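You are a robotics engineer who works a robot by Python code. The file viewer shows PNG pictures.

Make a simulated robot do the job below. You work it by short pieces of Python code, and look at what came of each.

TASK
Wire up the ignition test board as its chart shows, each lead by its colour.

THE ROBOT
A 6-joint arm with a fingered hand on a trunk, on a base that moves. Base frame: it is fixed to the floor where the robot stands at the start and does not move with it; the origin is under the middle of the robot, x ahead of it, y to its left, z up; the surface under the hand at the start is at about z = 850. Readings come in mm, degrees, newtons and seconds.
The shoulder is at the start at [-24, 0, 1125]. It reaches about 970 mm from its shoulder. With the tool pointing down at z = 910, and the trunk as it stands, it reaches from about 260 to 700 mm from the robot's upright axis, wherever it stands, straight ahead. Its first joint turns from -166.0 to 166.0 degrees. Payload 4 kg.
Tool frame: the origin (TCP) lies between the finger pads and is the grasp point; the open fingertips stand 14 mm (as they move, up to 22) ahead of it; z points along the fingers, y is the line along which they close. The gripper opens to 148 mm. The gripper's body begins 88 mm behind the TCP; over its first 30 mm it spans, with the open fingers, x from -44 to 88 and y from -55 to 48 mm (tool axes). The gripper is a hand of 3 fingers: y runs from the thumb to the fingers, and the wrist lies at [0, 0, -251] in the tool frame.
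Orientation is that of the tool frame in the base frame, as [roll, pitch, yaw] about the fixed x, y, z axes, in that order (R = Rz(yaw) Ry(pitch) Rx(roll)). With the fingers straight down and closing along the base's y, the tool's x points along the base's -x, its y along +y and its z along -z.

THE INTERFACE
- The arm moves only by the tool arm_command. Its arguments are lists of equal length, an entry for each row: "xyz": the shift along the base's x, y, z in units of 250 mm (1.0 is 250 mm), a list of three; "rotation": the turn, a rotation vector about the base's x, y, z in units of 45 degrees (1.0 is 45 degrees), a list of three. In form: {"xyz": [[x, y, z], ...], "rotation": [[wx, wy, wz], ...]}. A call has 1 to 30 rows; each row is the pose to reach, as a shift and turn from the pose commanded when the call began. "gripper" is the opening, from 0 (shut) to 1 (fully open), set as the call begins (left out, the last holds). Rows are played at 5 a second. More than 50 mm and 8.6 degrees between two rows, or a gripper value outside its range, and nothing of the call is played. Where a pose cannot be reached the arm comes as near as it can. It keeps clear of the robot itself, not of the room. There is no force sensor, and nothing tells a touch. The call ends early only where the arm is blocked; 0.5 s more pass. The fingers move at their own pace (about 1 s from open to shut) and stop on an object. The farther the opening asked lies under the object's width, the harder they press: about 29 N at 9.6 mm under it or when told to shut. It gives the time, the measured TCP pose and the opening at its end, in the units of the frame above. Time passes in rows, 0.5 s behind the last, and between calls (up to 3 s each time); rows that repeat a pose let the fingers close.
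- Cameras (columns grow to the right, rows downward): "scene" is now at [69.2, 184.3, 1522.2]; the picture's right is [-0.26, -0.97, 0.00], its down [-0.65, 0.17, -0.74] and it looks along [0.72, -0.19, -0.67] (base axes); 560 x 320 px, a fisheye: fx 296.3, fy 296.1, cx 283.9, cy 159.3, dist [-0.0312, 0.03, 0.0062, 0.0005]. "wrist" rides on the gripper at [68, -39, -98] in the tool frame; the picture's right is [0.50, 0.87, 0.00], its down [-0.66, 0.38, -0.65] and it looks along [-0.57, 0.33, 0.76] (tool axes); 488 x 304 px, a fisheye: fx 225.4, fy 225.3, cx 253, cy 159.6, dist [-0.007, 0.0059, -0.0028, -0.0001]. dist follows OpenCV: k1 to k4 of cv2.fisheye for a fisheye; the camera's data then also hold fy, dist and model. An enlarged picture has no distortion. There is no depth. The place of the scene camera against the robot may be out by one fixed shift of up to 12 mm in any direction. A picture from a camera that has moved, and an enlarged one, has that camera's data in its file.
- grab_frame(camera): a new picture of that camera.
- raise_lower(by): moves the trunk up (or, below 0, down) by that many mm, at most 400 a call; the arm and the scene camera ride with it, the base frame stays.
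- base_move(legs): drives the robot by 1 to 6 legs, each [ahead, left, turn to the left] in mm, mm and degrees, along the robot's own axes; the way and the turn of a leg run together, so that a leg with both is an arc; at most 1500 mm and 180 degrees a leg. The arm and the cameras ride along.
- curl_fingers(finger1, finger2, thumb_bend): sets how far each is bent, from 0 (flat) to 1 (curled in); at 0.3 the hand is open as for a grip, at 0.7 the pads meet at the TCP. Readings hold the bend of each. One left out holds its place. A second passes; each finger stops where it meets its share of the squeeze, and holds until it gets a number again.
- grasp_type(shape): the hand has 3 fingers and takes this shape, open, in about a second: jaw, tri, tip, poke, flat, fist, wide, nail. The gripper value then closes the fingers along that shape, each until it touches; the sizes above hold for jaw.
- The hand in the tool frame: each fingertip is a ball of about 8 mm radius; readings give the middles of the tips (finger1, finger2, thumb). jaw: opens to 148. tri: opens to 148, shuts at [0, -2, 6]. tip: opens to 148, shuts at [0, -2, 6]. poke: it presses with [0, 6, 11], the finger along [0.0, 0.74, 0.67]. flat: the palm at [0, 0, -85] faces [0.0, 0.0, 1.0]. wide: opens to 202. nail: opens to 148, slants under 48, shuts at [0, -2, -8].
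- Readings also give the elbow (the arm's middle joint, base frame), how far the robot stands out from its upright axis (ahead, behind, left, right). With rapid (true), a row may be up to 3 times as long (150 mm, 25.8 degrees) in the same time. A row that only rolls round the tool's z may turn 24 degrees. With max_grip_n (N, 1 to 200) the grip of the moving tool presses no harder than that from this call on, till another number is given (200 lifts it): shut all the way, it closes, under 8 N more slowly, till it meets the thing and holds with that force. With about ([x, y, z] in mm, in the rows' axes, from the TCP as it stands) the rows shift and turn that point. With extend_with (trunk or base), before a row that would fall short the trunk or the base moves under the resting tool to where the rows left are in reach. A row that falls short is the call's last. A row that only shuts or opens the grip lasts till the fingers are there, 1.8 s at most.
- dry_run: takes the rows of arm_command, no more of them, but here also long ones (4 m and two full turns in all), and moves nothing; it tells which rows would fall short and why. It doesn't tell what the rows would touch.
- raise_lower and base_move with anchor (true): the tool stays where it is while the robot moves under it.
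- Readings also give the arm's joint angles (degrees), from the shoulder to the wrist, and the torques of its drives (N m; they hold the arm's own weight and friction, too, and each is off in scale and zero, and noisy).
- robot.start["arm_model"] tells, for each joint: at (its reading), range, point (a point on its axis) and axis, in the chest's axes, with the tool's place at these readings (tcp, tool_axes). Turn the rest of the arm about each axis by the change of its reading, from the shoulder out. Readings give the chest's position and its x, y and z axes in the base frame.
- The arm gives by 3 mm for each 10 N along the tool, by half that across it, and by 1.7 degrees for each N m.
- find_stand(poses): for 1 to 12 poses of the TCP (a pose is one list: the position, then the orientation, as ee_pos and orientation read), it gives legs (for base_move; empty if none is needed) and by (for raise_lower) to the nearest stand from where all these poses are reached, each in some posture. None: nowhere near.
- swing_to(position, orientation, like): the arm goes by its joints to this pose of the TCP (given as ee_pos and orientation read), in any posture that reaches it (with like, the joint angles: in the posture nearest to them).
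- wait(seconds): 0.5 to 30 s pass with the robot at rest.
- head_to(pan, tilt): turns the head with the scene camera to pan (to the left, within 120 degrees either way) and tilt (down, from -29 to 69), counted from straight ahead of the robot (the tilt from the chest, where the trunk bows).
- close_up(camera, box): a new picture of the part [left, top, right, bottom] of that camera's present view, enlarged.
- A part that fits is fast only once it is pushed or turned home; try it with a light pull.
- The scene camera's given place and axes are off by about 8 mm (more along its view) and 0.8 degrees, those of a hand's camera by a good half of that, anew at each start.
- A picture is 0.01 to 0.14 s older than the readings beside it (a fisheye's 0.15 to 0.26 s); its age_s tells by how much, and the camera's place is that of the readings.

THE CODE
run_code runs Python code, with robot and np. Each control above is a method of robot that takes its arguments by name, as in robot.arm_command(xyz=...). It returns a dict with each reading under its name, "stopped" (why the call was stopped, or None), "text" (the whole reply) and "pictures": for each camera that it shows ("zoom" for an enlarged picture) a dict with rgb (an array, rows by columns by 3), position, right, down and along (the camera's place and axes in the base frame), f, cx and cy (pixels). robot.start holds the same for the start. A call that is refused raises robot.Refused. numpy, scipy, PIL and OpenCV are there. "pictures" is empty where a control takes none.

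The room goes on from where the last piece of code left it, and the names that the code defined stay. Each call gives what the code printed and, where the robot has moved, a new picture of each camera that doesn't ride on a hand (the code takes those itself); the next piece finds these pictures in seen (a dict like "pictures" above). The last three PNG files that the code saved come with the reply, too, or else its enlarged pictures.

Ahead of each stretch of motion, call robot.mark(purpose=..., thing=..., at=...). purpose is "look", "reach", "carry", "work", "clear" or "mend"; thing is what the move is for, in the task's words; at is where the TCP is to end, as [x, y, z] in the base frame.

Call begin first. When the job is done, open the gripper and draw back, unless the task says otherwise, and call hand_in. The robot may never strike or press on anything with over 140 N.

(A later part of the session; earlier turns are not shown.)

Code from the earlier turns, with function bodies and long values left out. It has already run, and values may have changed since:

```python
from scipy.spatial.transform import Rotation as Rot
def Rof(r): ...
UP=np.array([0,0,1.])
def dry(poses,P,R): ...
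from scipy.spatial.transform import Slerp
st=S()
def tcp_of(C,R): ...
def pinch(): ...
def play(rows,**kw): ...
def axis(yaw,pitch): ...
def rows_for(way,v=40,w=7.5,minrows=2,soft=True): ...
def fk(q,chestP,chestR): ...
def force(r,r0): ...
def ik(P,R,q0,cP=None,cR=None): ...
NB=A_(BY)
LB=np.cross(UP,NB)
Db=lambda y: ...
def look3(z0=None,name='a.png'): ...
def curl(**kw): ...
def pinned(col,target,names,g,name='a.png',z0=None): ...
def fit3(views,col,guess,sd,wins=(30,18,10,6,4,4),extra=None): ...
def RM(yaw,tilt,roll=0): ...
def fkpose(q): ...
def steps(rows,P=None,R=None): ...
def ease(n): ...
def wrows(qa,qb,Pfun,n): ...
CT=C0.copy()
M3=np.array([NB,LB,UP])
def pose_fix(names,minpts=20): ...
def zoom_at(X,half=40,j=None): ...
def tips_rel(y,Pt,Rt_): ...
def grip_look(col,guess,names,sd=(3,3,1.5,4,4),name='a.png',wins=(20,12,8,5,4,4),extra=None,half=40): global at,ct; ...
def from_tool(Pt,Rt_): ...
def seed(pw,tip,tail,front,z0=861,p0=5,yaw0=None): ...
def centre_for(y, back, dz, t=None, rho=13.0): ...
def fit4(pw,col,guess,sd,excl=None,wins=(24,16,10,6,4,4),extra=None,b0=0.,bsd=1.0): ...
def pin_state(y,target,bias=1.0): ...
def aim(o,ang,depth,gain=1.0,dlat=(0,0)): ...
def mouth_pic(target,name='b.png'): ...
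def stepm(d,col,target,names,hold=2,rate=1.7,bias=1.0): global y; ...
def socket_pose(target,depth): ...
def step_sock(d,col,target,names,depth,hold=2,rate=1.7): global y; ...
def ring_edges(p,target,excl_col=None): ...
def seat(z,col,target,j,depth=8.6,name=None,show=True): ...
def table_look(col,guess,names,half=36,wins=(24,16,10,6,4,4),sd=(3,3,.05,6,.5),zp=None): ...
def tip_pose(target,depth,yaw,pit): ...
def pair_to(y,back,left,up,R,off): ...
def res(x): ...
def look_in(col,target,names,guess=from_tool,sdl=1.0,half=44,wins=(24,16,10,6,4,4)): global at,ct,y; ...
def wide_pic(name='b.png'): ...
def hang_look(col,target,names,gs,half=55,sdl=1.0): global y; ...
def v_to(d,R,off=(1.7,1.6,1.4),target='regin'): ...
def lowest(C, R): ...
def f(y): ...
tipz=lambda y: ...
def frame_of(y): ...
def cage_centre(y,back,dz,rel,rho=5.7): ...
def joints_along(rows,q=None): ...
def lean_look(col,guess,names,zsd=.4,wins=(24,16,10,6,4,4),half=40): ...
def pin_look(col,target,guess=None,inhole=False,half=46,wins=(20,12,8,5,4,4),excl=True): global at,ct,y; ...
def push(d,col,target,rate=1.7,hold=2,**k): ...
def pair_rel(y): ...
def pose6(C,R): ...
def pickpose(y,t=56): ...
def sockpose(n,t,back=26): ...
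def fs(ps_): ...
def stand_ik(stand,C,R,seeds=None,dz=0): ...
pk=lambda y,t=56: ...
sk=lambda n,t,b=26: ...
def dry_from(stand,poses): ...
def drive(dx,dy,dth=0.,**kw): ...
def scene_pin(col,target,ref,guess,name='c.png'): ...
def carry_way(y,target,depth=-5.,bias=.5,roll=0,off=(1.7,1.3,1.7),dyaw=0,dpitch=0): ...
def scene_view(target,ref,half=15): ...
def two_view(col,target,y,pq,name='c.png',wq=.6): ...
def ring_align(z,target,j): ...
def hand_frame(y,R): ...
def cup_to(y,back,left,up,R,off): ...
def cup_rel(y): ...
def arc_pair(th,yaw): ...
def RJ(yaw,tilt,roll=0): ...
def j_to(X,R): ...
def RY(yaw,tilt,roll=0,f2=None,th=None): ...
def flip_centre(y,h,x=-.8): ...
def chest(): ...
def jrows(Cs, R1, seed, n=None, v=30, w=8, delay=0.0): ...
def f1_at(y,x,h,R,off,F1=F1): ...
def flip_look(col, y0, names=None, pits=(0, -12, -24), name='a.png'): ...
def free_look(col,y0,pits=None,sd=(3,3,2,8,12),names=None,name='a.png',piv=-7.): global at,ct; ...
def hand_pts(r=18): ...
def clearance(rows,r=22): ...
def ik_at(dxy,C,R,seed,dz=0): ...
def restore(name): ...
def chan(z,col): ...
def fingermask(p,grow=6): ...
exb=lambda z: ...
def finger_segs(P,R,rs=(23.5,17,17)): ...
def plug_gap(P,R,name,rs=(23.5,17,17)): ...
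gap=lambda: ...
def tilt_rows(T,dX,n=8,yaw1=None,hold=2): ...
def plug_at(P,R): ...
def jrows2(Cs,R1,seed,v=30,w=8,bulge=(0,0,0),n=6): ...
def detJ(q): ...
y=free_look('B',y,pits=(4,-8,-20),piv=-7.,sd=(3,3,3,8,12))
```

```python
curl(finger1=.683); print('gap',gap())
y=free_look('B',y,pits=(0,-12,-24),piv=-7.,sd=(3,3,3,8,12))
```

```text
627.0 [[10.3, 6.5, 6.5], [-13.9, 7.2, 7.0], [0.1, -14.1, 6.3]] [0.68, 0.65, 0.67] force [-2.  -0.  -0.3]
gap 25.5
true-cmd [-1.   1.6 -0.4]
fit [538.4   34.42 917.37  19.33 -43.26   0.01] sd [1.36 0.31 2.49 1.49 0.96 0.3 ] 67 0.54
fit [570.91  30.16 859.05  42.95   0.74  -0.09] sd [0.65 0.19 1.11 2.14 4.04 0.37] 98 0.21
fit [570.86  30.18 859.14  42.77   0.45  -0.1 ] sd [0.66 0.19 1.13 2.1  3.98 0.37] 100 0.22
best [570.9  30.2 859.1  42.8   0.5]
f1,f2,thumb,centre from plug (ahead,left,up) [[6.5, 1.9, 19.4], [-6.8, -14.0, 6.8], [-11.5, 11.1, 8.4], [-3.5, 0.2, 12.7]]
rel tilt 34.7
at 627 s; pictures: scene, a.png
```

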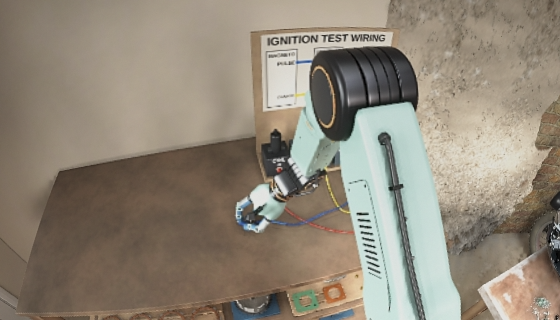

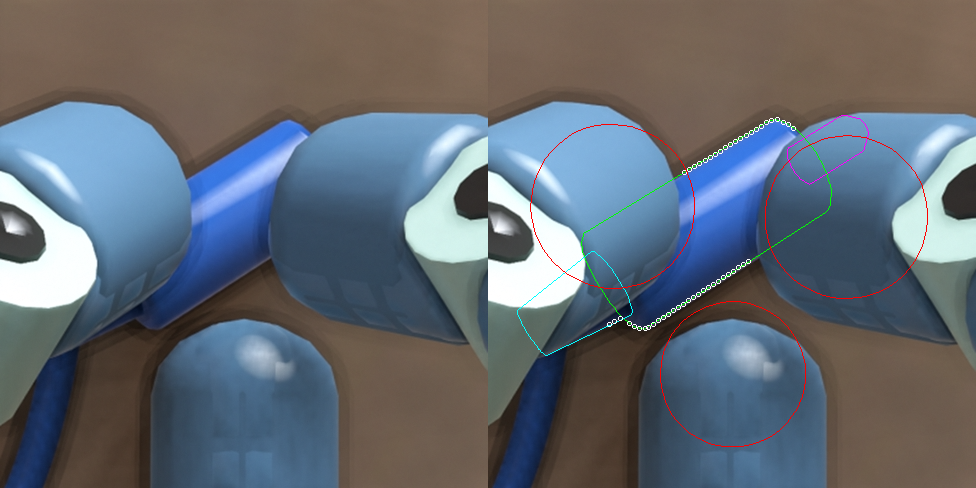

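```python
robot.mark(purpose="mend",thing="blue lead's second plug",at=[float(v) for v in st.P])
curl(finger1=.612,finger2=.655,thumb_bend=.655)
yB,d=table_look('B',np.r_[571.5,30.2,858.2,43,0],None,sd=(3,3,.05,6,.05))
```

```text
628.3 [[19.6, 10.5, 6.0], [-14.2, 7.4, 6.6], [-0.4, -17.3, 6.5]] [0.63, 0.65, 0.65] force [-2.4 -0.5  0.8]
true-cmd [-1.   1.6 -0.4] meas-cmd [-0.6 -0.3 -0.4]
fit [571.39  30.05 858.2   42.45   0.     0.32] sd [0.06 0.04 0.05 0.18 0.05 0.24] 194 0.34
f1,f2,thumb,centre from plug (ahead,left,up) [[13.4, 5.3, 26.7], [-7.4, -13.9, 7.9], [-14.0, 13.6, 7.9], [-3.9, 0.7, 13.6]]
at 628 s; pictures: scene, a.png
```

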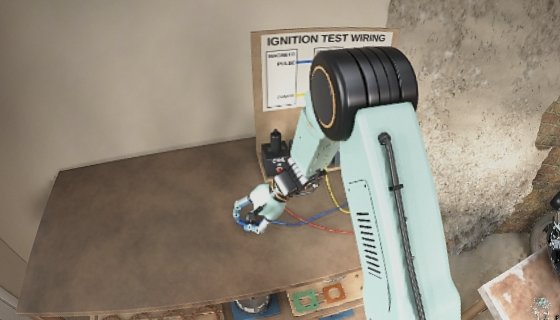

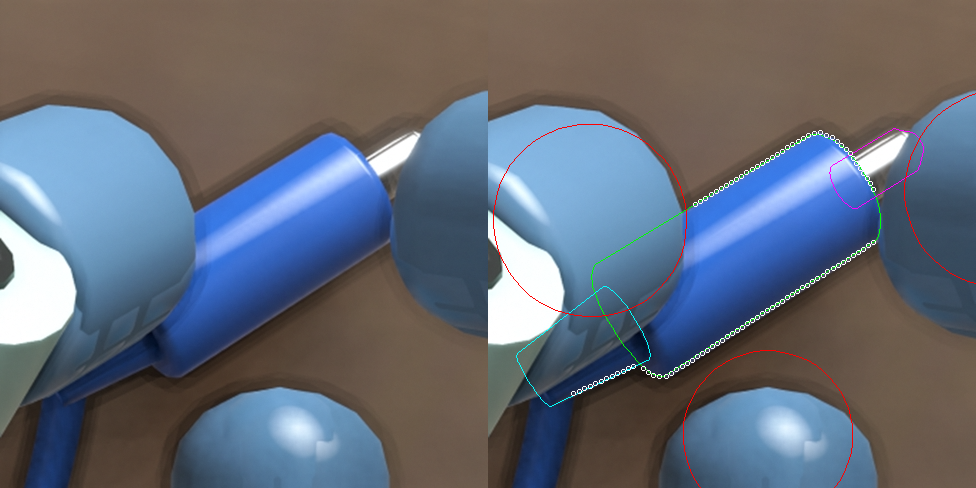

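```python
Rf=RM(yB[3]+2,6.5); off=M3.T@np.array([-1.2,.6,0.]); F1n=np.array([21.3,12.1,6])
w1=f1_at(yB,21.0,19.,Rf,off,F1n); print(w1[0],pinch())
robot.mark(purpose="mend",thing="blue lead's second plug",at=[float(v) for v in tcp_of(*w1)])
mid=(w1[0]+pinch())/2; mid[2]=873.5
rows=rows_for([(mid,Slerp([0,1],Rot.from_matrix([st.R,Rf]))(.6).as_matrix()),w1],v=6,w=6.5); r=play(rows+[rows[-1]],max_grip_n=6); rF=r
yB2,d=table_look('B',yB,None,sd=(3,3,.05,6,.05))
```

```text
[570.6  26.1 868.2] [568.6  26.  872.2]
t 630.2 rows 9 pinch cmd [570.6  26.1 868.2] meas-cmd [ 0.5  0.5 -0.3] rot err [0.6 0.1 0.5] tips [[20.9, 11.9, 6.4], [-14.2, 7.4, 6.6], [-0.4, -17.3, 6.5]] [0.61, 0.65, 0.65]
true-cmd [ 0.5 -0.2 -0.3] meas-cmd [ 0.3  0.6 -0.3]
fit [573.11  28.88 858.2   42.68  -0.     0.81] sd [0.05 0.05 0.05 0.19 0.05 0.21] 209 0.35
f1,f2,thumb,centre from plug (ahead,left,up) [[20.3, 0.3, 12.2], [-11.5, -14.6, 8.0], [-13.1, 13.7, 8.3], [-3.6, -0.8, 9.7]]
at 630 s; pictures: scene, a.png
```

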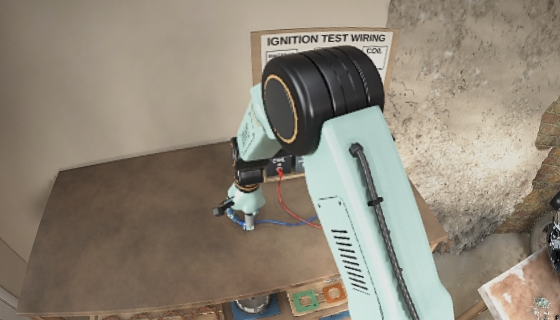

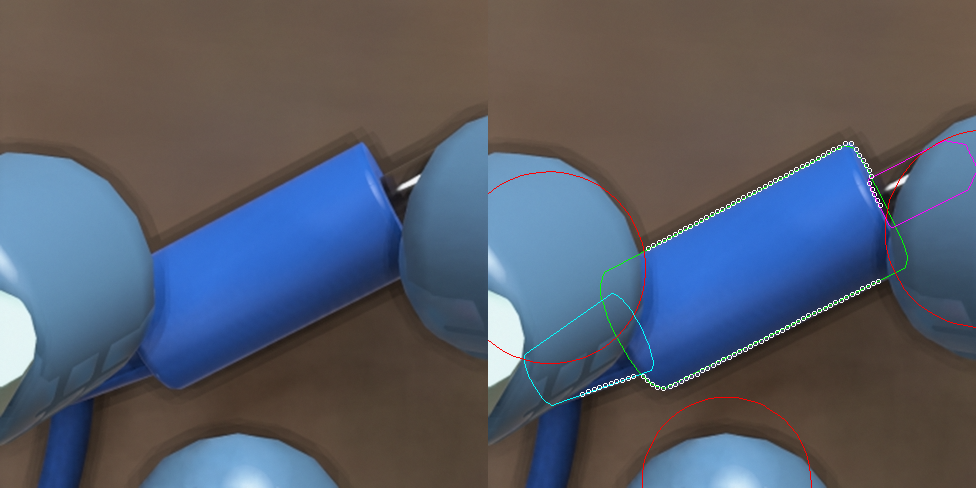

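```python
curl(finger2=.648,thumb_bend=.650)
yB=yB2; P0=st.P.copy(); dz=860.4-pinch()[2]; a,l,u_=frame_of(yB)
r=play([(P0+UP*dz*s+(a*.9+l*.3)*min(1,2*s),st.R) for s in (0.2,.45,.7,.9,1,1,1)]); print(force(r,rF))
y=flip_look('B',yB,pits=(0,-14))
```

```text
631.1 [[20.9, 11.9, 6.4], [-17.3, 8.4, 6.0], [-0.4, -17.3, 6.5]] [0.61, 0.64, 0.65] force [ 0.2 -0.1 -0.1]
t 633.0 rows 7 pinch cmd [571.1  27.  860.4] meas-cmd [-0.4  0.6 -0.2] rot err [0.6 0.1 0.5] tips [[20.9, 11.9, 6.4], [-17.0, 9.5, 4.9], [-0.4, -17.3, 6.5]] [0.61, 0.64, 0.65]
[ 0.2 -0.2 -2. ]
true-cmd [-0.   0.8  0.5]
fit [572.55  27.55 863.42  52.56 -17.09  -0.05] sd [0.11 0.3  0.44 0.56 1.01 0.29] 236 0.33
fit [572.55  27.54 863.41  52.55 -17.1   -0.05] sd [0.11 0.3  0.44 0.56 1.01 0.29] 236 0.33
best [572.5  27.5 863.4  52.6 -17.1]
f1,f2,thumb,centre from plug (ahead,left,up) [[22.1, -1.9, 6.8], [-11.4, -14.1, -6.4], [-5.9, 17.0, -6.0], [0.2, 1.2, -2.6]]
at 634 s; pictures: scene, a.png
```

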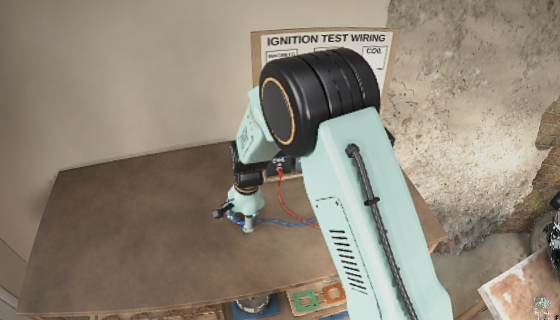

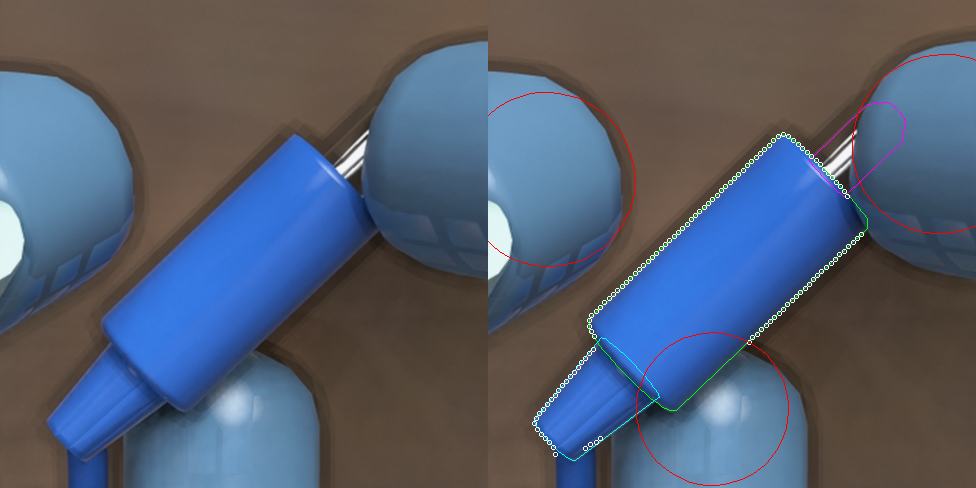

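```python
yF=y.copy(); X1=st.P+st.R@np.array([20.9,11.9,6.4]); rows=[]
for s in (.4,.85,1):
    R=Rot.from_rotvec(UP*5.5*s,degrees=True).as_matrix()@st.R; rows.append((X1-R@np.array([20.9,11.9,6.4]),R))
r=play(rows)
y=free_look('B',yF,pits=(-17,),piv=12.)
```

```text
t 634.9 rows 3 pinch cmd [572.8  25.4 860.4] meas-cmd [ 0.6 -0.   1. ] rot err [0.4 0.2 0.3] tips [[22.0, 12.2, 6.3], [-16.6, 11.5, 6.3], [-0.4, -17.3, 6.5]] [0.61, 0.64, 0.65]
true-cmd [-0.9  1.8 -0.9]
fit [568.66  27.49 859.59  47.4   -7.88  -0.06] sd [0.43 0.42 0.86 2.12 3.29 0.34] 175 0.69
best [568.7  27.5 859.6  47.4  -7.9]
f1,f2,thumb,centre from plug (ahead,left,up) [[26.9, -1.0, 6.2], [-4.8, -21.4, -2.2], [-6.8, 11.6, -2.5], [2.5, -2.7, 0.2]]
rel tilt 14.4
at 635 s; pictures: scene, a.png
```

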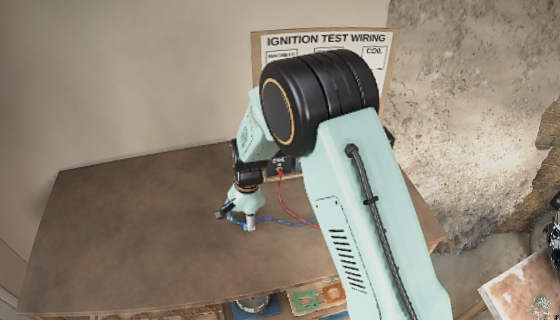

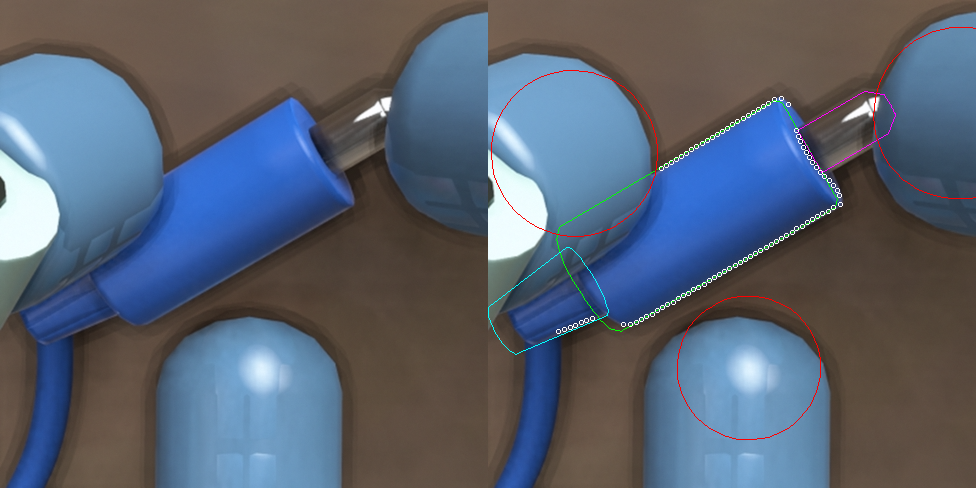

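```python
yB,d=table_look('B',np.r_[568.7,27.5,858.2,46,0],None,sd=(3,3,.05,6,.05)); print(st.r['fingertips'])
```

```text
true-cmd [-0.9  1.8 -0.9] meas-cmd [0.6 0.1 1. ]
fit [569.43  27.07 858.19  52.45   0.01   0.1 ] sd [0.04 0.06 0.06 0.22 0.05 0.23] 223 0.78
f1,f2,thumb,centre from plug (ahead,left,up) [[27.1, -2.6, 3.9], [-7.1, -20.0, -0.2], [-6.2, 13.0, -0.1], [2.1, -2.1, 1.3]]
[[22.0, 12.2, 6.3], [-16.6, 11.5, 6.3], [-0.4, -17.3, 6.5]]
at 635 s; pictures: a.png
```

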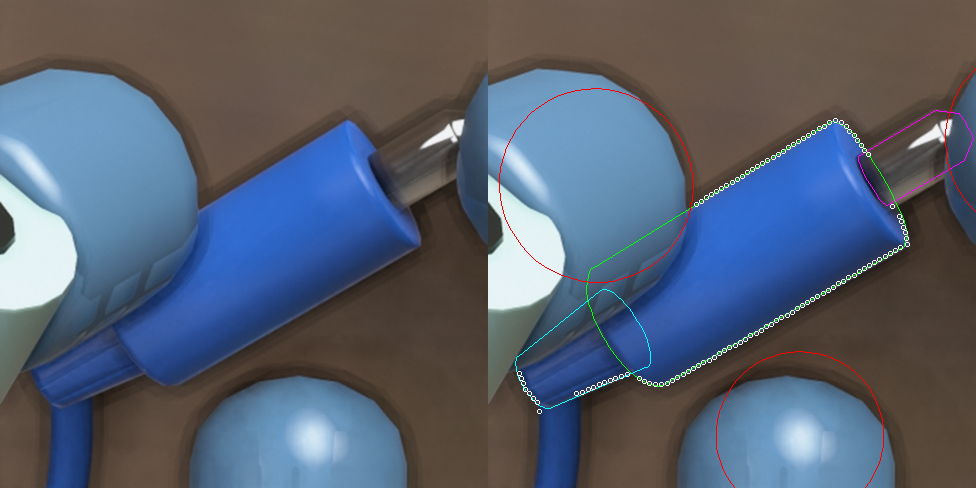

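```python
Rf=RM(53,6.5); off=M3.T@np.array([-.6,1.,0.])
w1=f1_at(yB,21.0,19.,Rf,off,F1n); print(w1[0],pinch())
robot.mark(purpose="mend",thing="blue lead's second plug",at=[float(v) for v in tcp_of(*w1)])
rows=rows_for([(pinch()+UP*7,st.R),w1],v=5); r=play(rows+[rows[-1]]); rF=r
yB2,d=table_look('B',yB,None,sd=(3,3,.05,6,.05))
```

```text
[568.   23.  868.2] [572.8  25.4 860.4]
t 636.6 rows 7 pinch cmd [568.   23.  868.2] meas-cmd [ 1.6  0.5 -0.2] rot err [0.5 0.  0.2] tips [[22.0, 12.2, 6.3], [-17.5, 10.9, 6.4], [-0.4, -17.3, 6.5]] [0.61, 0.63, 0.65]
true-cmd [-1.6  1.2 -0.7] meas-cmd [ 1.4  0.9 -0.2]
fit [568.06  25.67 858.2   52.6   -0.     0.52] sd [0.07 0.1  0.05 0.2  0.05 0.22] 226 0.59
f1,f2,thumb,centre from plug (ahead,left,up) [[23.4, 1.2, 12.0], [-10.9, -17.9, 7.7], [-10.7, 15.1, 7.9], [-1.6, 0.4, 9.4]]
at 637 s; pictures: scene, a.png
```

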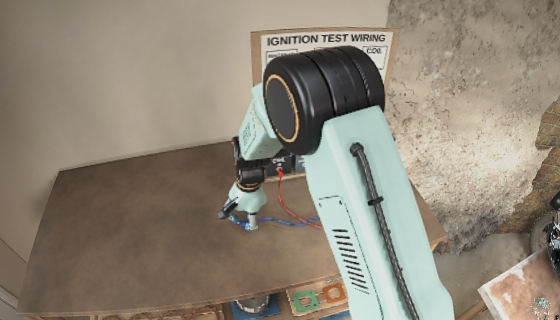

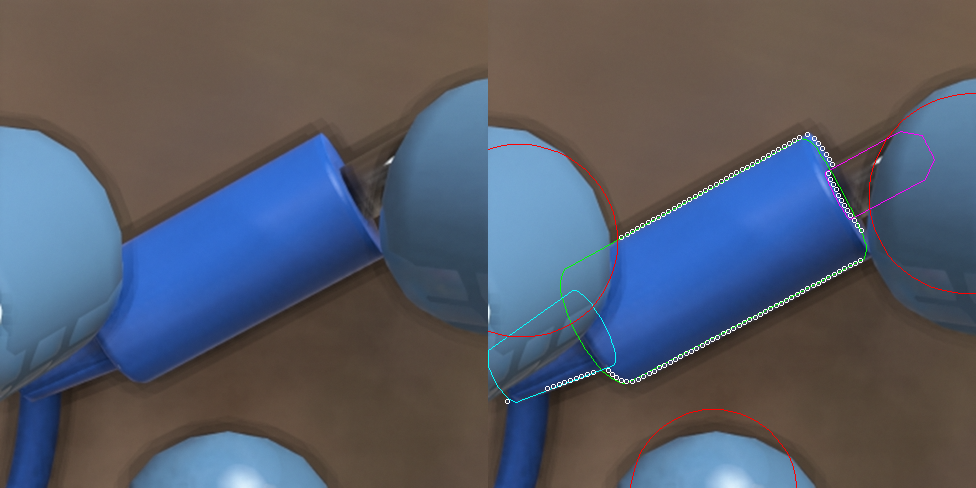

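```python
yB=yB2; P0=st.P.copy(); dz=860.4-pinch()[2]; a,l,u_=frame_of(yB)
r=play([(P0+UP*dz*s+(-a*1.4-l*.4)*min(1,4*s),st.R) for s in (0.12,.3,.55,.8,.95,1,1)]); print(force(r,rF))
y=flip_look('B',yB,pits=(-14,),name='b.png'); d=tips_rel(y,st.Pt,st.Rt); yF=y.copy()
if d[1:3,2].mean()<-4.8:
    curl(finger2=.673,thumb_bend=.671); print('gap',gap())
    y=free_look('B',yF,pits=(-14,-22),piv=12.)
```

```text
t 638.3 rows 7 pinch cmd [567.5  21.7 860.4] meas-cmd [ 0.3 -0.2  1.8] rot err [ 0.5 -0.2  0.3] tips [[23.0, 12.8, 5.7], [-17.5, 10.9, 6.4], [-0.4, -17.3, 6.5]] [0.6, 0.63, 0.65]
[-1.3 -3.5 -3.2]
true-cmd [0.2 1.7 1.2]
fit [571.21  27.83 862.48  54.89 -16.65  -0.42] sd [0.16 0.26 0.44 0.85 1.44 0.37] 253 0.44
best [571.2  27.8 862.5  54.9 -16.7]
f1,f2,thumb,centre from plug (ahead,left,up) [[19.0, -0.4, 8.4], [-14.1, -18.0, -6.9], [-12.6, 14.9, -6.3], [-4.9, -0.1, -2.4]]
f1,f2,thumb,centre from plug (ahead,left,up) [[19.0, -0.4, 8.4], [-14.1, -18.0, -6.9], [-12.6, 14.9, -6.3], [-4.9, -0.1, -2.4]]
639.5 [[22.3, 13.2, 6.8], [-13.5, 7.5, 6.4], [-0.1, -14.0, 6.6]] [0.6, 0.66, 0.67] force [-0.5 -0.5 -2.7]
gap 25.3
true-cmd [-1.8  1.1 -0.2]
fit [567.4   26.84 864.09  55.37 -16.51  -1.49] sd [0.4  0.57 1.05 0.91 1.59 0.74] 174 0.36
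fit [568.21  25.91 862.07  55.69 -15.84  -0.44] sd [0.25 0.43 0.71 0.87 1.55 0.56] 181 0.29
best [568.2  25.9 862.1  55.7 -15.8]
f1,f2,thumb,centre from plug (ahead,left,up) [[21.5, -1.0, 6.5], [-10.3, -12.6, -6.4], [-8.6, 12.7, -5.8], [-2.7, 0.3, -2.7]]
rel tilt 22.7
at 640 s; pictures: scene, b.png, a.png
```

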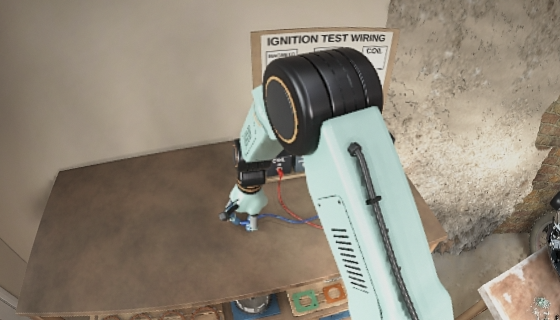

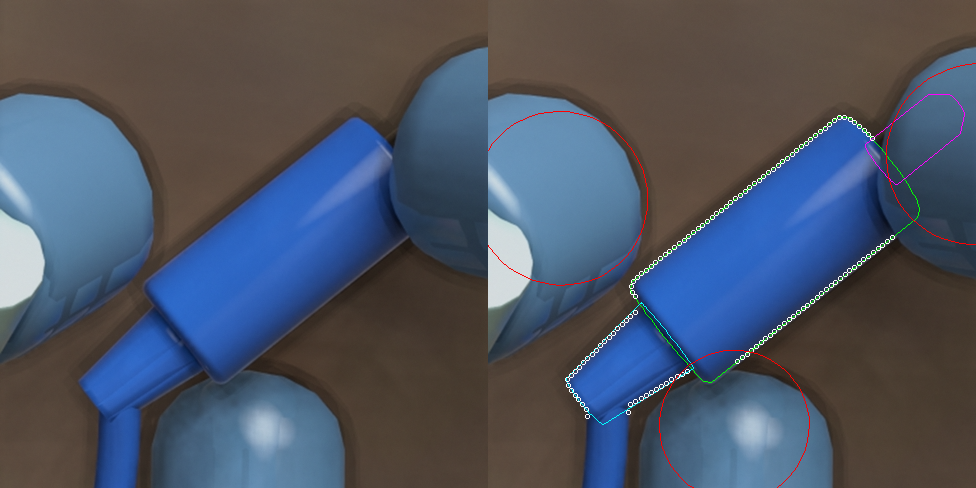

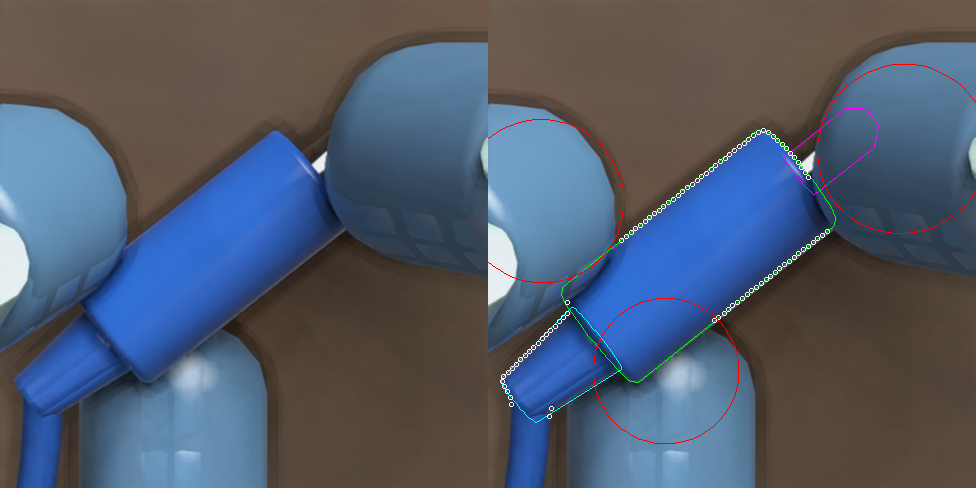

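```python
ct=st.Rt.T@(y[:3]-st.Pt); at=st.Rt.T@axis(*y[3:]); offw=np.array([-1.2,.8,-.4])
rows=tilt_rows(44,-6*LB+4.0*UP,n=9,yaw1=55)
print(joints_along(rows)[-1],lowest(rows[-1][0]+rows[-1][1]@CT,rows[-1][1]))
robot.mark(purpose="mend",thing="blue lead's second plug",at=[float(v) for v in rows[-1][0]])
r=play(rows); print('gap',gap(),force(r,rF))
y=free_look('B',from_tool(st.P+M3.T@offw,st.R),pits=(20,5,-10,-25),piv=-9.)
```

```text
[21, 38, 0, 113, 82, 45, -89, 0.0] [49.6, 82.0, 11.3, 159.9]
t 641.9 rows 11 pinch cmd [564.4  14.5 868.6] meas-cmd [ 0.1 -0.2  0. ] rot err [ 0.2 -0.2  0.4] tips [[22.3, 13.2, 6.8], [-12.4, 5.2, 7.0], [-0.1, -15.0, 5.7]] [0.61, 0.67, 0.67]
gap 23.7 [-2.8 -1.4  1.4]
true-cmd [-0.9  1.8 -0.7]
fit [563.78  19.03 871.53  60.9   18.99  -0.73] sd [0.48 0.06 0.64 1.03 1.57 0.5 ] 198 0.51
fit [563.91  19.02 871.36  60.67  18.64  -0.61] sd [0.47 0.06 0.63 1.04 1.6  0.51] 197 0.54
fit [563.91  19.02 871.36  60.68  18.65  -0.61] sd [0.48 0.06 0.63 1.03 1.6  0.51] 198 0.55
fit [564.68  13.7  866.43  85.53  36.03  -0.03] sd [0.78 0.24 0.97 1.66 1.41 0.31] 101 2.17
best [563.9  19.  871.4  60.7  18.6]
f1,f2,thumb,centre from plug (ahead,left,up) [[20.5, -3.4, 7.9], [-10.9, -11.6, -6.7], [-8.9, 12.0, -6.1], [-3.1, -1.4, -2.6]]
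rel tilt 25.4
at 642 s; pictures: scene, a.png
```

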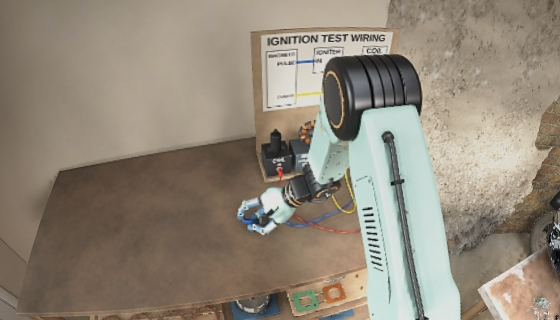

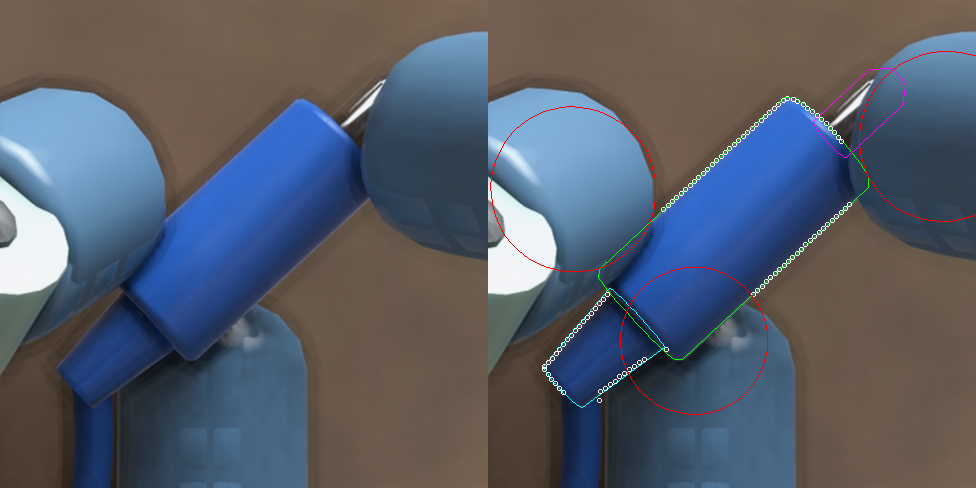

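```python
curl(thumb_bend=.6705); print('gap',gap())
y=free_look('B',y,pits=(15,0,-15),piv=-9.)
```

```text
643.2 [[22.3, 13.2, 6.8], [-11.6, 4.6, 6.1], [-0.1, -17.2, 7.1]] [0.61, 0.67, 0.66] force [-3.  -1.   1.3]
gap 24.7
true-cmd [-0.9  1.9 -0.8]
fit [563.35  20.28 869.69  61.37  11.13  -0.23] sd [0.25 0.05 0.32 1.04 1.67 0.35] 212 0.34
fit [563.37  20.26 869.65  61.03  10.56  -0.17] sd [0.24 0.05 0.3  1.03 1.67 0.32] 212 0.3
fit [563.37  20.26 869.65  61.02  10.55  -0.17] sd [0.24 0.05 0.3  1.03 1.67 0.32] 212 0.31
best [563.4  20.3 869.6  61.   10.6]
f1,f2,thumb,centre from plug (ahead,left,up) [[18.7, -4.5, 12.4], [-10.5, -11.6, -5.5], [-8.4, 12.9, -7.4], [-3.2, -2.4, -1.3]]
rel tilt 33.4
at 644 s; pictures: scene, a.png
```

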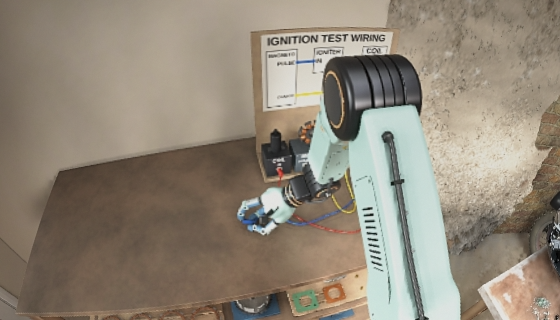

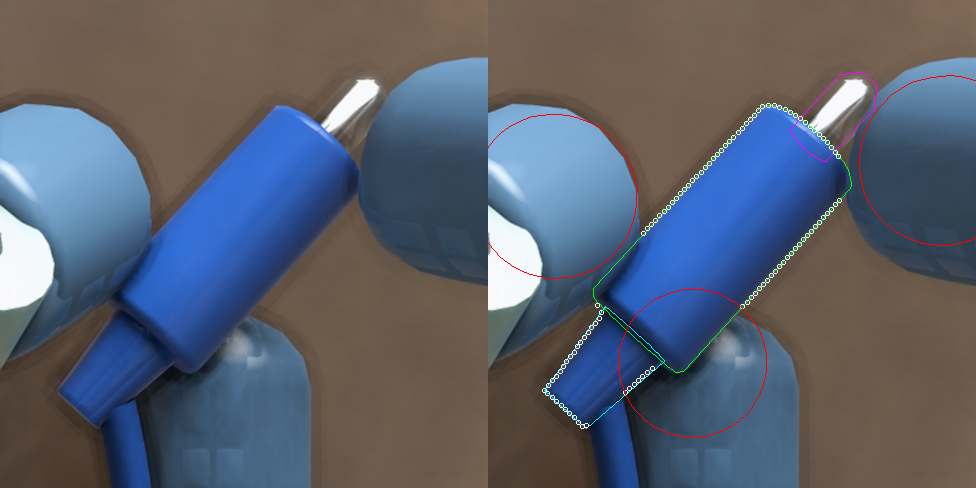

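```python
curl(thumb_bend=.667); print('gap',gap())
y=free_look('B',y,pits=(8,-5,-18),piv=-9.)
```

```text
644.4 [[22.3, 13.2, 6.8], [-12.6, 7.6, 6.5], [0.0, -16.2, 6.5]] [0.61, 0.66, 0.66] force [-2.9 -1.   1.4]
gap 26.9
true-cmd [-0.9  1.9 -0.8]
fit [568.01  19.2  864.77  59.92   9.54   0.89] sd [0.8  0.05 1.01 1.77 2.74 0.7 ] 213 0.89
fit [565.9   19.32 867.53  49.82  -6.31   0.13] sd [0.64 0.05 0.83 0.94 1.43 0.4 ] 214 0.76
fit [568.05  19.2  864.72  59.92   9.54   0.94] sd [0.75 0.05 0.95 1.7  2.63 0.66] 214 0.86
best [565.9  19.3 867.5  49.8  -6.3]
f1,f2,thumb,centre from plug (ahead,left,up) [[13.7, 1.3, 19.4], [-6.2, -13.6, -5.8], [-9.4, 13.1, -6.9], [-3.3, -0.3, -0.1]]
rel tilt 50.3
at 645 s; pictures: scene, a.png
```

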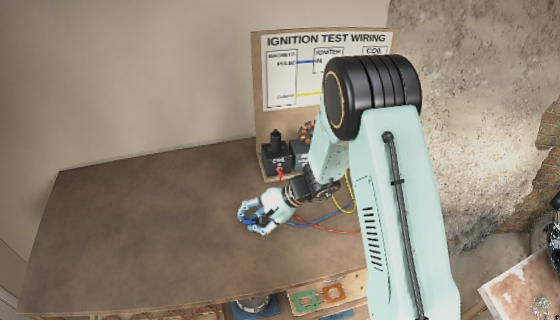

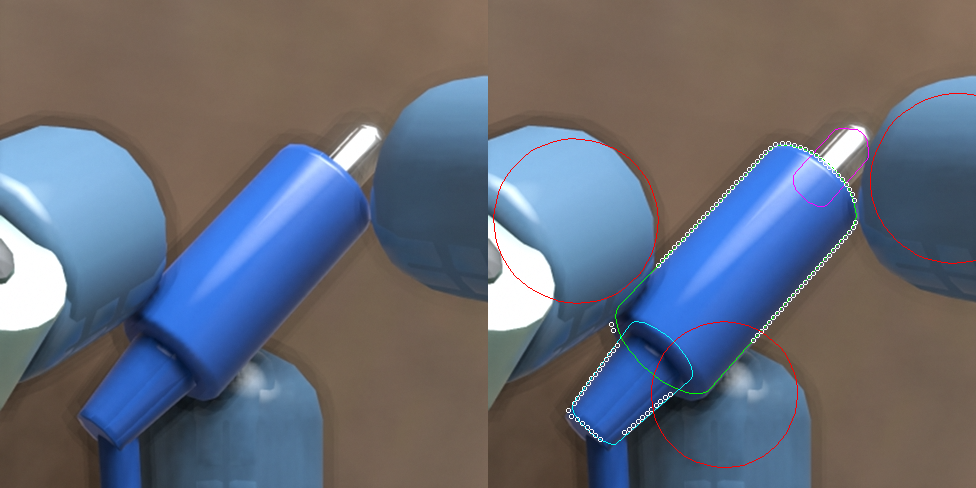

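```python
y=free_look('B',np.r_[565.5,19.3,867.8,56,2],pits=(4,0,-3),piv=-9.,sd=(2,2,2,4,6))
```

```text
true-cmd [-0.9  1.9 -0.8]
fit [568.1   19.23 864.58  59.96   9.54   0.91] sd [0.46 0.09 0.54 1.79 2.79 0.48] 217 0.9
fit [565.99  19.35 867.34  49.9   -6.24   0.13] sd [0.62 0.05 0.8  0.91 1.38 0.4 ] 216 0.76
fit [566.15  19.35 867.13  50.15  -5.82   0.19] sd [0.71 0.05 0.91 1.01 1.54 0.48] 216 0.8
best [566.   19.4 867.3  49.9  -6.2]
f1,f2,thumb,centre from plug (ahead,left,up) [[13.6, 1.3, 19.5], [-6.4, -13.6, -5.6], [-9.5, 13.1, -6.7], [-3.4, -0.3, 0.1]]
rel tilt 50.2
at 645 s; pictures: a.png
```

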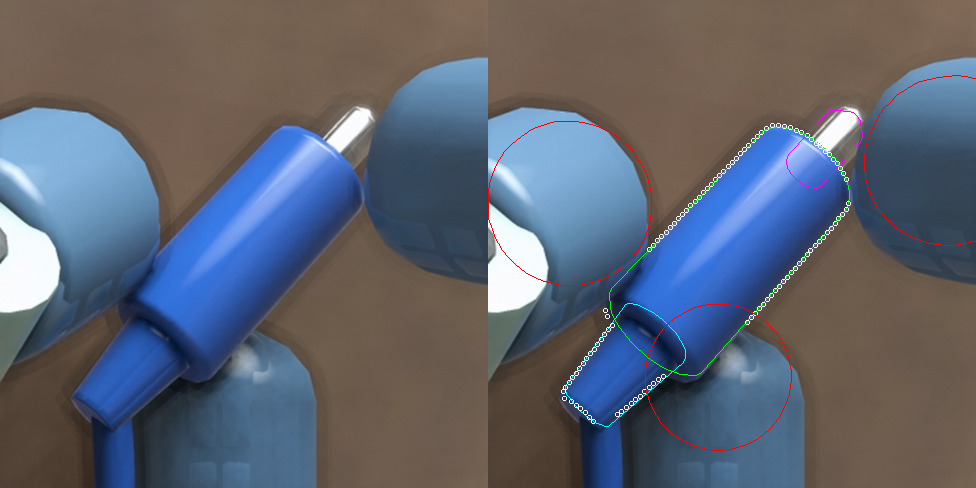

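```python
r=play([(st.P+UP*1.5,st.R)],max_grip_n=9)
curl(finger1=.668); print('gap',gap())
y=free_look('B',np.r_[565.5,19.3,869,53,-5],pits=(-2,-10,-18),piv=-9.)
```

```text
t 645.4 rows 1 pinch cmd [564.4  14.5 870.1] meas-cmd [ 1.   0.2 -0.1] rot err [ 0.1 -0.4  0. ] tips [[22.3, 13.2, 6.8], [-12.4, 7.3, 5.3], [0.0, -16.2, 6.5]] [0.61, 0.66, 0.66]
646.3 [[14.2, 7.7, 5.3], [-12.4, 7.3, 5.3], [0.0, -16.2, 6.5]] [0.65, 0.66, 0.66] force [-3.  -1.4  1.7]
gap 26.6
true-cmd [-1.   1.1 -1.4]
fit [565.65  18.82 868.18  50.07  -8.17  -0.11] sd [0.65 0.07 0.85 0.9  1.34 0.4 ] 158 0.62
fit [565.7   18.82 868.12  50.04  -8.23  -0.09] sd [0.58 0.07 0.76 0.84 1.24 0.35] 156 0.61
fit [565.79  18.82 867.99  50.14  -8.1   -0.05] sd [0.57 0.07 0.76 0.85 1.27 0.32] 157 0.59
best [565.7  18.8 868.2  50.1  -8.2]
f1,f2,thumb,centre from plug (ahead,left,up) [[5.7, 1.0, 13.2], [-7.3, -13.5, -4.9], [-9.3, 13.0, -6.9], [-3.6, -0.5, 0.0]]
rel tilt 52.1
at 646 s; pictures: scene, a.png
```

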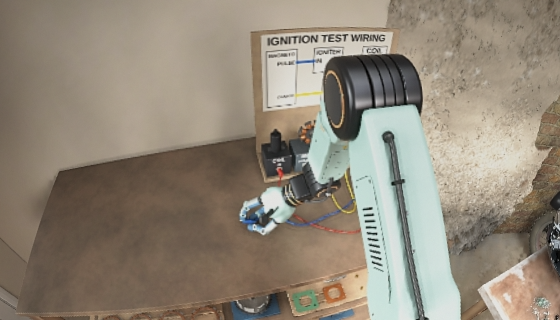

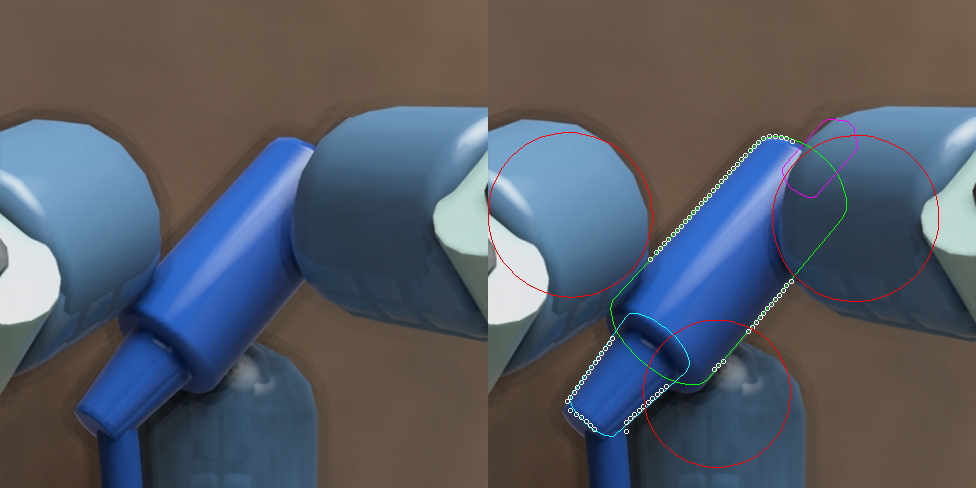

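```python
curl(finger1=.683,finger2=.683,thumb_bend=.68); print('gap',gap())
y=free_look('B',y,pits=(-8,-16),piv=-7.)
```

```text
647.6 [[10.5, 4.8, 6.0], [-12.9, 7.7, 6.8], [-0.2, -11.9, 6.0]] [0.68, 0.66, 0.68] force [-3.2 -1.2  1.6]
gap 23.4
true-cmd [-1.   1.1 -1.4]
fit [566.62  18.37 867.74  56.18 -19.18  -0.05] sd [1.21 0.08 1.63 1.6  1.78 0.32] 80 0.31
fit [567.11  18.37 867.09  56.73 -18.56  -0.05] sd [1.11 0.08 1.49 1.48 1.68 0.32] 81 0.29
best [567.1  18.4 867.1  56.7 -18.6]
f1,f2,thumb,centre from plug (ahead,left,up) [[1.0, 2.3, 10.5], [-7.2, -11.6, -6.7], [-6.8, 11.7, -5.1], [-4.3, 1.4, 0.3]]
rel tilt 62.7
at 648 s; pictures: scene, a.png
```

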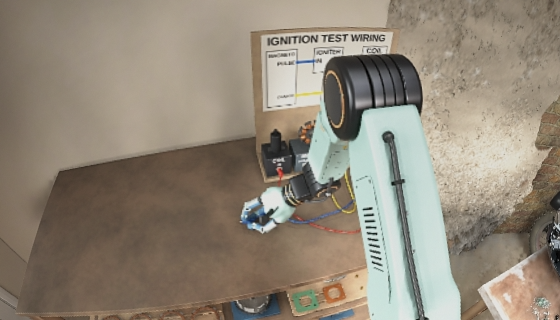

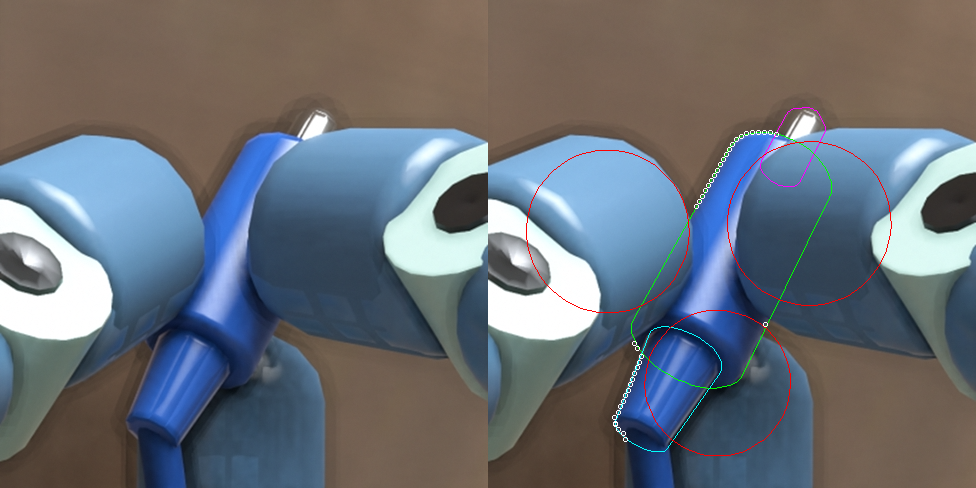

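```python
yC=y.copy()
C1,R1=carry_way(yC,'pulse',depth=-8,bias=1.5,roll=0,off=(1,2.2,1.2))
print(C1,M3@C1, 'tilt',90+np.degrees(np.arcsin(R1[2,2])))
C0_=pinch(); print(M3@C0_)
uvz=lambda u,v,z:M3.T@np.array([u,v,z],float)
Cs=[uvz(536,165,886),uvz(560,70,903),uvz(605,-10,900),C1-NB*18,C1]
good=[]
for b in ((0,0,0),(0,2,0),(0,-2,0),(0,4,0),(10,0,-10),(-10,0,10),(10,2,-10),(-10,2,10)):
    rows,Q=jrows2(Cs,R1,(-12,-50,67),v=30,w=7.5,bulge=b,n=16); t=dry(rows,st.P,st.R)['text']; k=np.argmax(Q[:,5]<0)
    print(b,len(rows),Q[k-1:k+1,4:6].round(1).tolist(),t[:50])
    if t.startswith('every'): good.append((b,rows,Q))
b,rows,Q=good[0]
print(Q.round().astype(int)[::2]); print(clearance(rows)); print([(min(plug_gap(P,R,'charge')),min(plug_gap(P,R,'coil'))) for P,R in rows[::2]])
print([lowest(P+R@CT,R) for P,R in rows[::3]])
print(np.array([plug_at(P,R) for P,R in rows[::2]]).round())
```

```text
[ 620.3 -217.4  894.3] [656.8 -25.2 894.3] tilt 62.55356817409205
[535.1 180.  870.1]
(0, 0, 0) 20 [[43.7, 4.5], [38.5, -1.1]] would fall short: row 9, 10, 11, 12, 13, 14, 15, 1
(0, 2, 0) 20 [[38.5, 0.9], [33.2, -4.8]] would fall short: row 10, 11, 12, 13, 14, 15, 16, 
(0, -2, 0) 20 [[43.7, 2.5], [38.5, -3.1]] would fall short: row 9, 10, 11, 12, 13, 14, 15, 1
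(0, 4, 0) 20 [[38.5, 2.9], [33.2, -2.8]] would fall short: row 10, 11, 12, 13, 14, 15, 16, 
(10, 0, -10) 22 [[52.8, 3.7], [48.2, -1.3]] would fall short: row 10, 11, 12, 13, 14, 15, 16, 
(-10, 0, 10) 18 [[35.0, 5.5], [28.7, -0.8]] would fall short: row 9 (row 9: the arm can't take
(10, 2, -10) 22 [[48.2, 0.7], [43.5, -4.4]] would fall short: row 11, 12, 13, 14, 15, 16, 17, 
(-10, 2, 10) 19 [[31.5, 4.0], [25.8, -2.0]] would fall short: row 9, 10, 11, 12, 13, 14, 15, 1
Traceback (most recent call last):
  File "code467", line 12, in <module>
    b,rows,Q=good[0]
             ~~~~^^^
IndexError: list index out of range
at 648 s; pictures: scene
```

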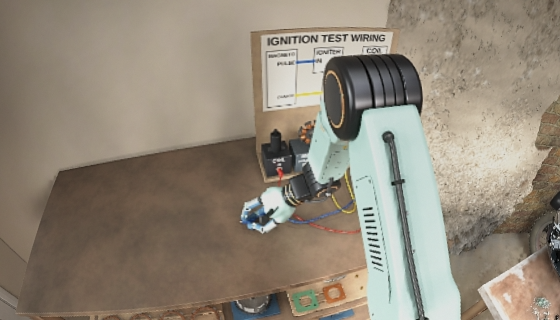

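```python
import time
good=[]; t0=time.time()
for b5 in (-20,-30,-40,-10,0):
  for b6 in (-3,-1,1,3):
    b=(b5,b6,-b5)
    rows,Q=jrows2(Cs,R1,(-12,-50,67),v=32,w=8,bulge=b,n=16); t=dry(rows,st.P,st.R)['text']; D=np.array([detJ(q) for q in Q]); k=np.argmax(D<0)
    print(b,len(rows),Q[k-1:k+1,4:6].round(1).tolist(),D[k-1:k+1].round(2),t[:40].replace('\n',' '))
    if t.startswith('every'): good.append((b,rows,Q))
  if time.time()-t0>40: break
print(len(good))
```

```text
(-20, -3, 20) 19 [[28.0, 5.1], [21.6, -1.0]] [ 0.2 -0. ] would fall short: row 8, 9, 10, 11, 12, 
(-20, -1, 20) 19 [[21.6, 1.0], [15.8, -5.0]] [ 0.  -0.2] would fall short: row 9, 10, 11, 12, 13,
(-20, 1, 20) 18 [[18.8, 0.1], [12.9, -6.2]] [ 0.  -0.2] would fall short: row 9, 10, 11, 12, 13,
(-20, 3, 20) 18 [[18.8, 2.1], [12.9, -4.2]] [ 0.1 -0.1] would fall short: row 9, 10, 11, 12, 13,
(-30, -3, 30) 20 [[14.5, 1.6], [8.5, -4.1]] [ 0.1 -0.1] would fall short: row 9, 10, 11, 12, 13,
(-30, -1, 30) 20 [[14.5, 3.5], [8.5, -2.1]] [ 0.1 -0.1] would fall short: row 9, 10, 11, 12, 13,
(-30, 1, 30) 20 [[14.5, 5.5], [8.5, -0.1]] [ 0.2 -0. ] would fall short: row 10, 11, 12, 13, 14
(-30, 3, 30) 19 [[11.7, 5.0], [5.8, -1.0]] [ 0.2 -0. ] would fall short: row 9, 10, 11, 12, 13,
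(-40, -3, 40) 22 [[3.8, 0.8], [-1.7, -4.3]] [ 0.  -0.1] would fall short: row 10, 11, 12, 13, 14
(-40, -1, 40) 21 [[1.2, 0.4], [-4.1, -4.9]] [ 0.  -0.2] would fall short: row 10, 11, 12, 13, 14
(-40, 1, 40) 21 [[1.2, 2.4], [-4.1, -2.9]] [ 0.1 -0.1] would fall short: row 10, 11, 12, 13, 14
(-40, 3, 40) 21 [[1.2, 4.4], [-4.1, -0.9]] [ 0.1 -0. ] would fall short: row 10, 11, 12, 13, 14
(-10, -3, 10) 18 [[35.0, 2.6], [28.7, -3.8]] [ 0.1 -0.1] would fall short: row 8, 9, 10, 11, 12, 
(-10, -1, 10) 18 [[35.0, 4.5], [28.7, -1.8]] [ 0.1 -0.1] would fall short: row 8, 9, 10, 11, 12, 
(-10, 1, 10) 17 [[32.2, 3.7], [25.7, -3.1]] [ 0.1 -0.1] would fall short: row 8, 9, 10, 11, 12, 
(-10, 3, 10) 18 [[28.7, 2.1], [22.8, -4.2]] [ 0.1 -0.1] would fall short: row 9, 10, 11, 12, 13,
(0, -3, 0) 19 [[47.0, 5.1], [41.4, -1.0]] [ 0.2 -0. ] would fall short: row 8, 9, 10, 11, 12, 
(0, -1, 0) 19 [[41.4, 1.0], [35.8, -5.0]] [ 0.  -0.2] would fall short: row 9, 10, 11, 12, 13,
(0, 1, 0) 19 [[41.4, 3.0], [35.8, -3.0]] [ 0.1 -0.1] would fall short: row 9, 10, 11, 12, 13,
(0, 3, 0) 19 [[41.4, 5.0], [35.8, -1.0]] [ 0.2 -0. ] would fall short: row 9, 10, 11, 12, 13,
0
at 648 s; pictures: scene
```

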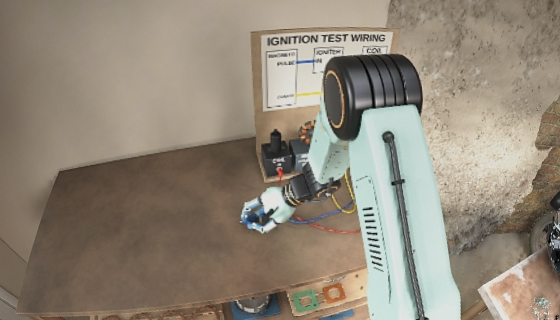

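```python
for b in ((-10,0,10),(-10,1,10),(0,1,0)):
    rows,Q=jrows2(Cs,R1,(-12,-50,67),v=32,w=8,bulge=b,n=16); print(dry(rows,st.P,st.R)['text'][:420]); print(Q.round().astype(int)[5:12].tolist())
q=np.array(st.r['joint angles']); cP,cR=chest(); P_,ax,T=fk(q,cP,cR); print(P_[-1]-np.array(st.r['ee_pos']),Rot.from_matrix(T@Rof(st.r).T).as_rotvec(degrees=True), ik(st.P,st.R,q),q)
```

```text
would fall short: row 8, 9, 10, 11, 12, 13, 14, 15, 16, 17 (row 8: the arm can't take that pose from this posture; short by 14.0 mm and 5.0 degrees; another posture of the arm reaches the last pose; with extend_with the robot looks for a place from which the rows are in reach)
fingertips at the last pose, as now bent (base frame): [[626.0, -218.0, 904.0], [614.0, -228.0, 886.0], [621.0, -206.0, 888.0]]
[[14, 25, 0, 118, 39, 10, -22], [14, 25, 0, 120, 32, 3, -11], [15, 25, 0, 122, 26, -4, 0], [16, 26, 0, 124, 20, -11, 11], [17, 27, 0, 125, 14, -18, 21], [19, 29, 0, 125, 9, -24, 31], [21, 31, 0, 126, 4, -31, 40]]
would fall short: row 8, 9, 10, 11, 12, 13, 14, 15, 16, 17 (row 8: the arm can't take that pose from this posture; short by 11.0 mm and 4.0 degrees; another posture of the arm reaches the last pose; with extend_with the robot looks for a place from which the rows are in reach)
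fingertips at the last pose, as now bent (base frame): [[626.0, -218.0, 904.0], [614.0, -228.0, 886.0], [621.0, -206.0, 888.0]]
[[15, 25, 0, 118, 39, 10, -22], [14, 25, 0, 120, 32, 4, -11], [15, 25, 0, 122, 26, -3, 0], [16, 26, 0, 123, 20, -10, 11], [17, 27, 0, 124, 14, -17, 21], [19, 29, 0, 125, 9, -24, 31], [21, 31, 0, 126, 4, -31, 40]]
would fall short: row 9, 10, 11, 12, 13, 14, 15, 16, 17, 18, 19 (row 9: the arm can't take that pose from this posture; short by 10.0 mm and 4.0 degrees; another posture of the arm reaches the last pose; with extend_with the robot looks for a place from which the rows are in reach)
fingertips at the last pose, as now bent (base frame): [[626.0, -218.0, 904.0], [614.0, -228.0, 886.0], [621.0, -206.0, 888.0]]
[[16, 26, 0, 117, 53, 15, -38], [15, 25, 0, 119, 47, 9, -29], [15, 25, 0, 120, 41, 3, -19], [15, 25, 0, 122, 36, -3, -10], [15, 26, 0, 123, 30, -9, 0], [16, 27, 0, 124, 25, -15, 9], [17, 28, 0, 125, 19, -21, 18]]
[-0.9 -0.4 -0.7] [-0.   0.   0.1] (array([ 21.2,  38.3,   0. , 112.7,  82.2,  45.5, -88.4]), 0.0) [ 21.3  38.5   0.  112.7  82.6  45.8 -89.3]
at 648 s; pictures: scene
```

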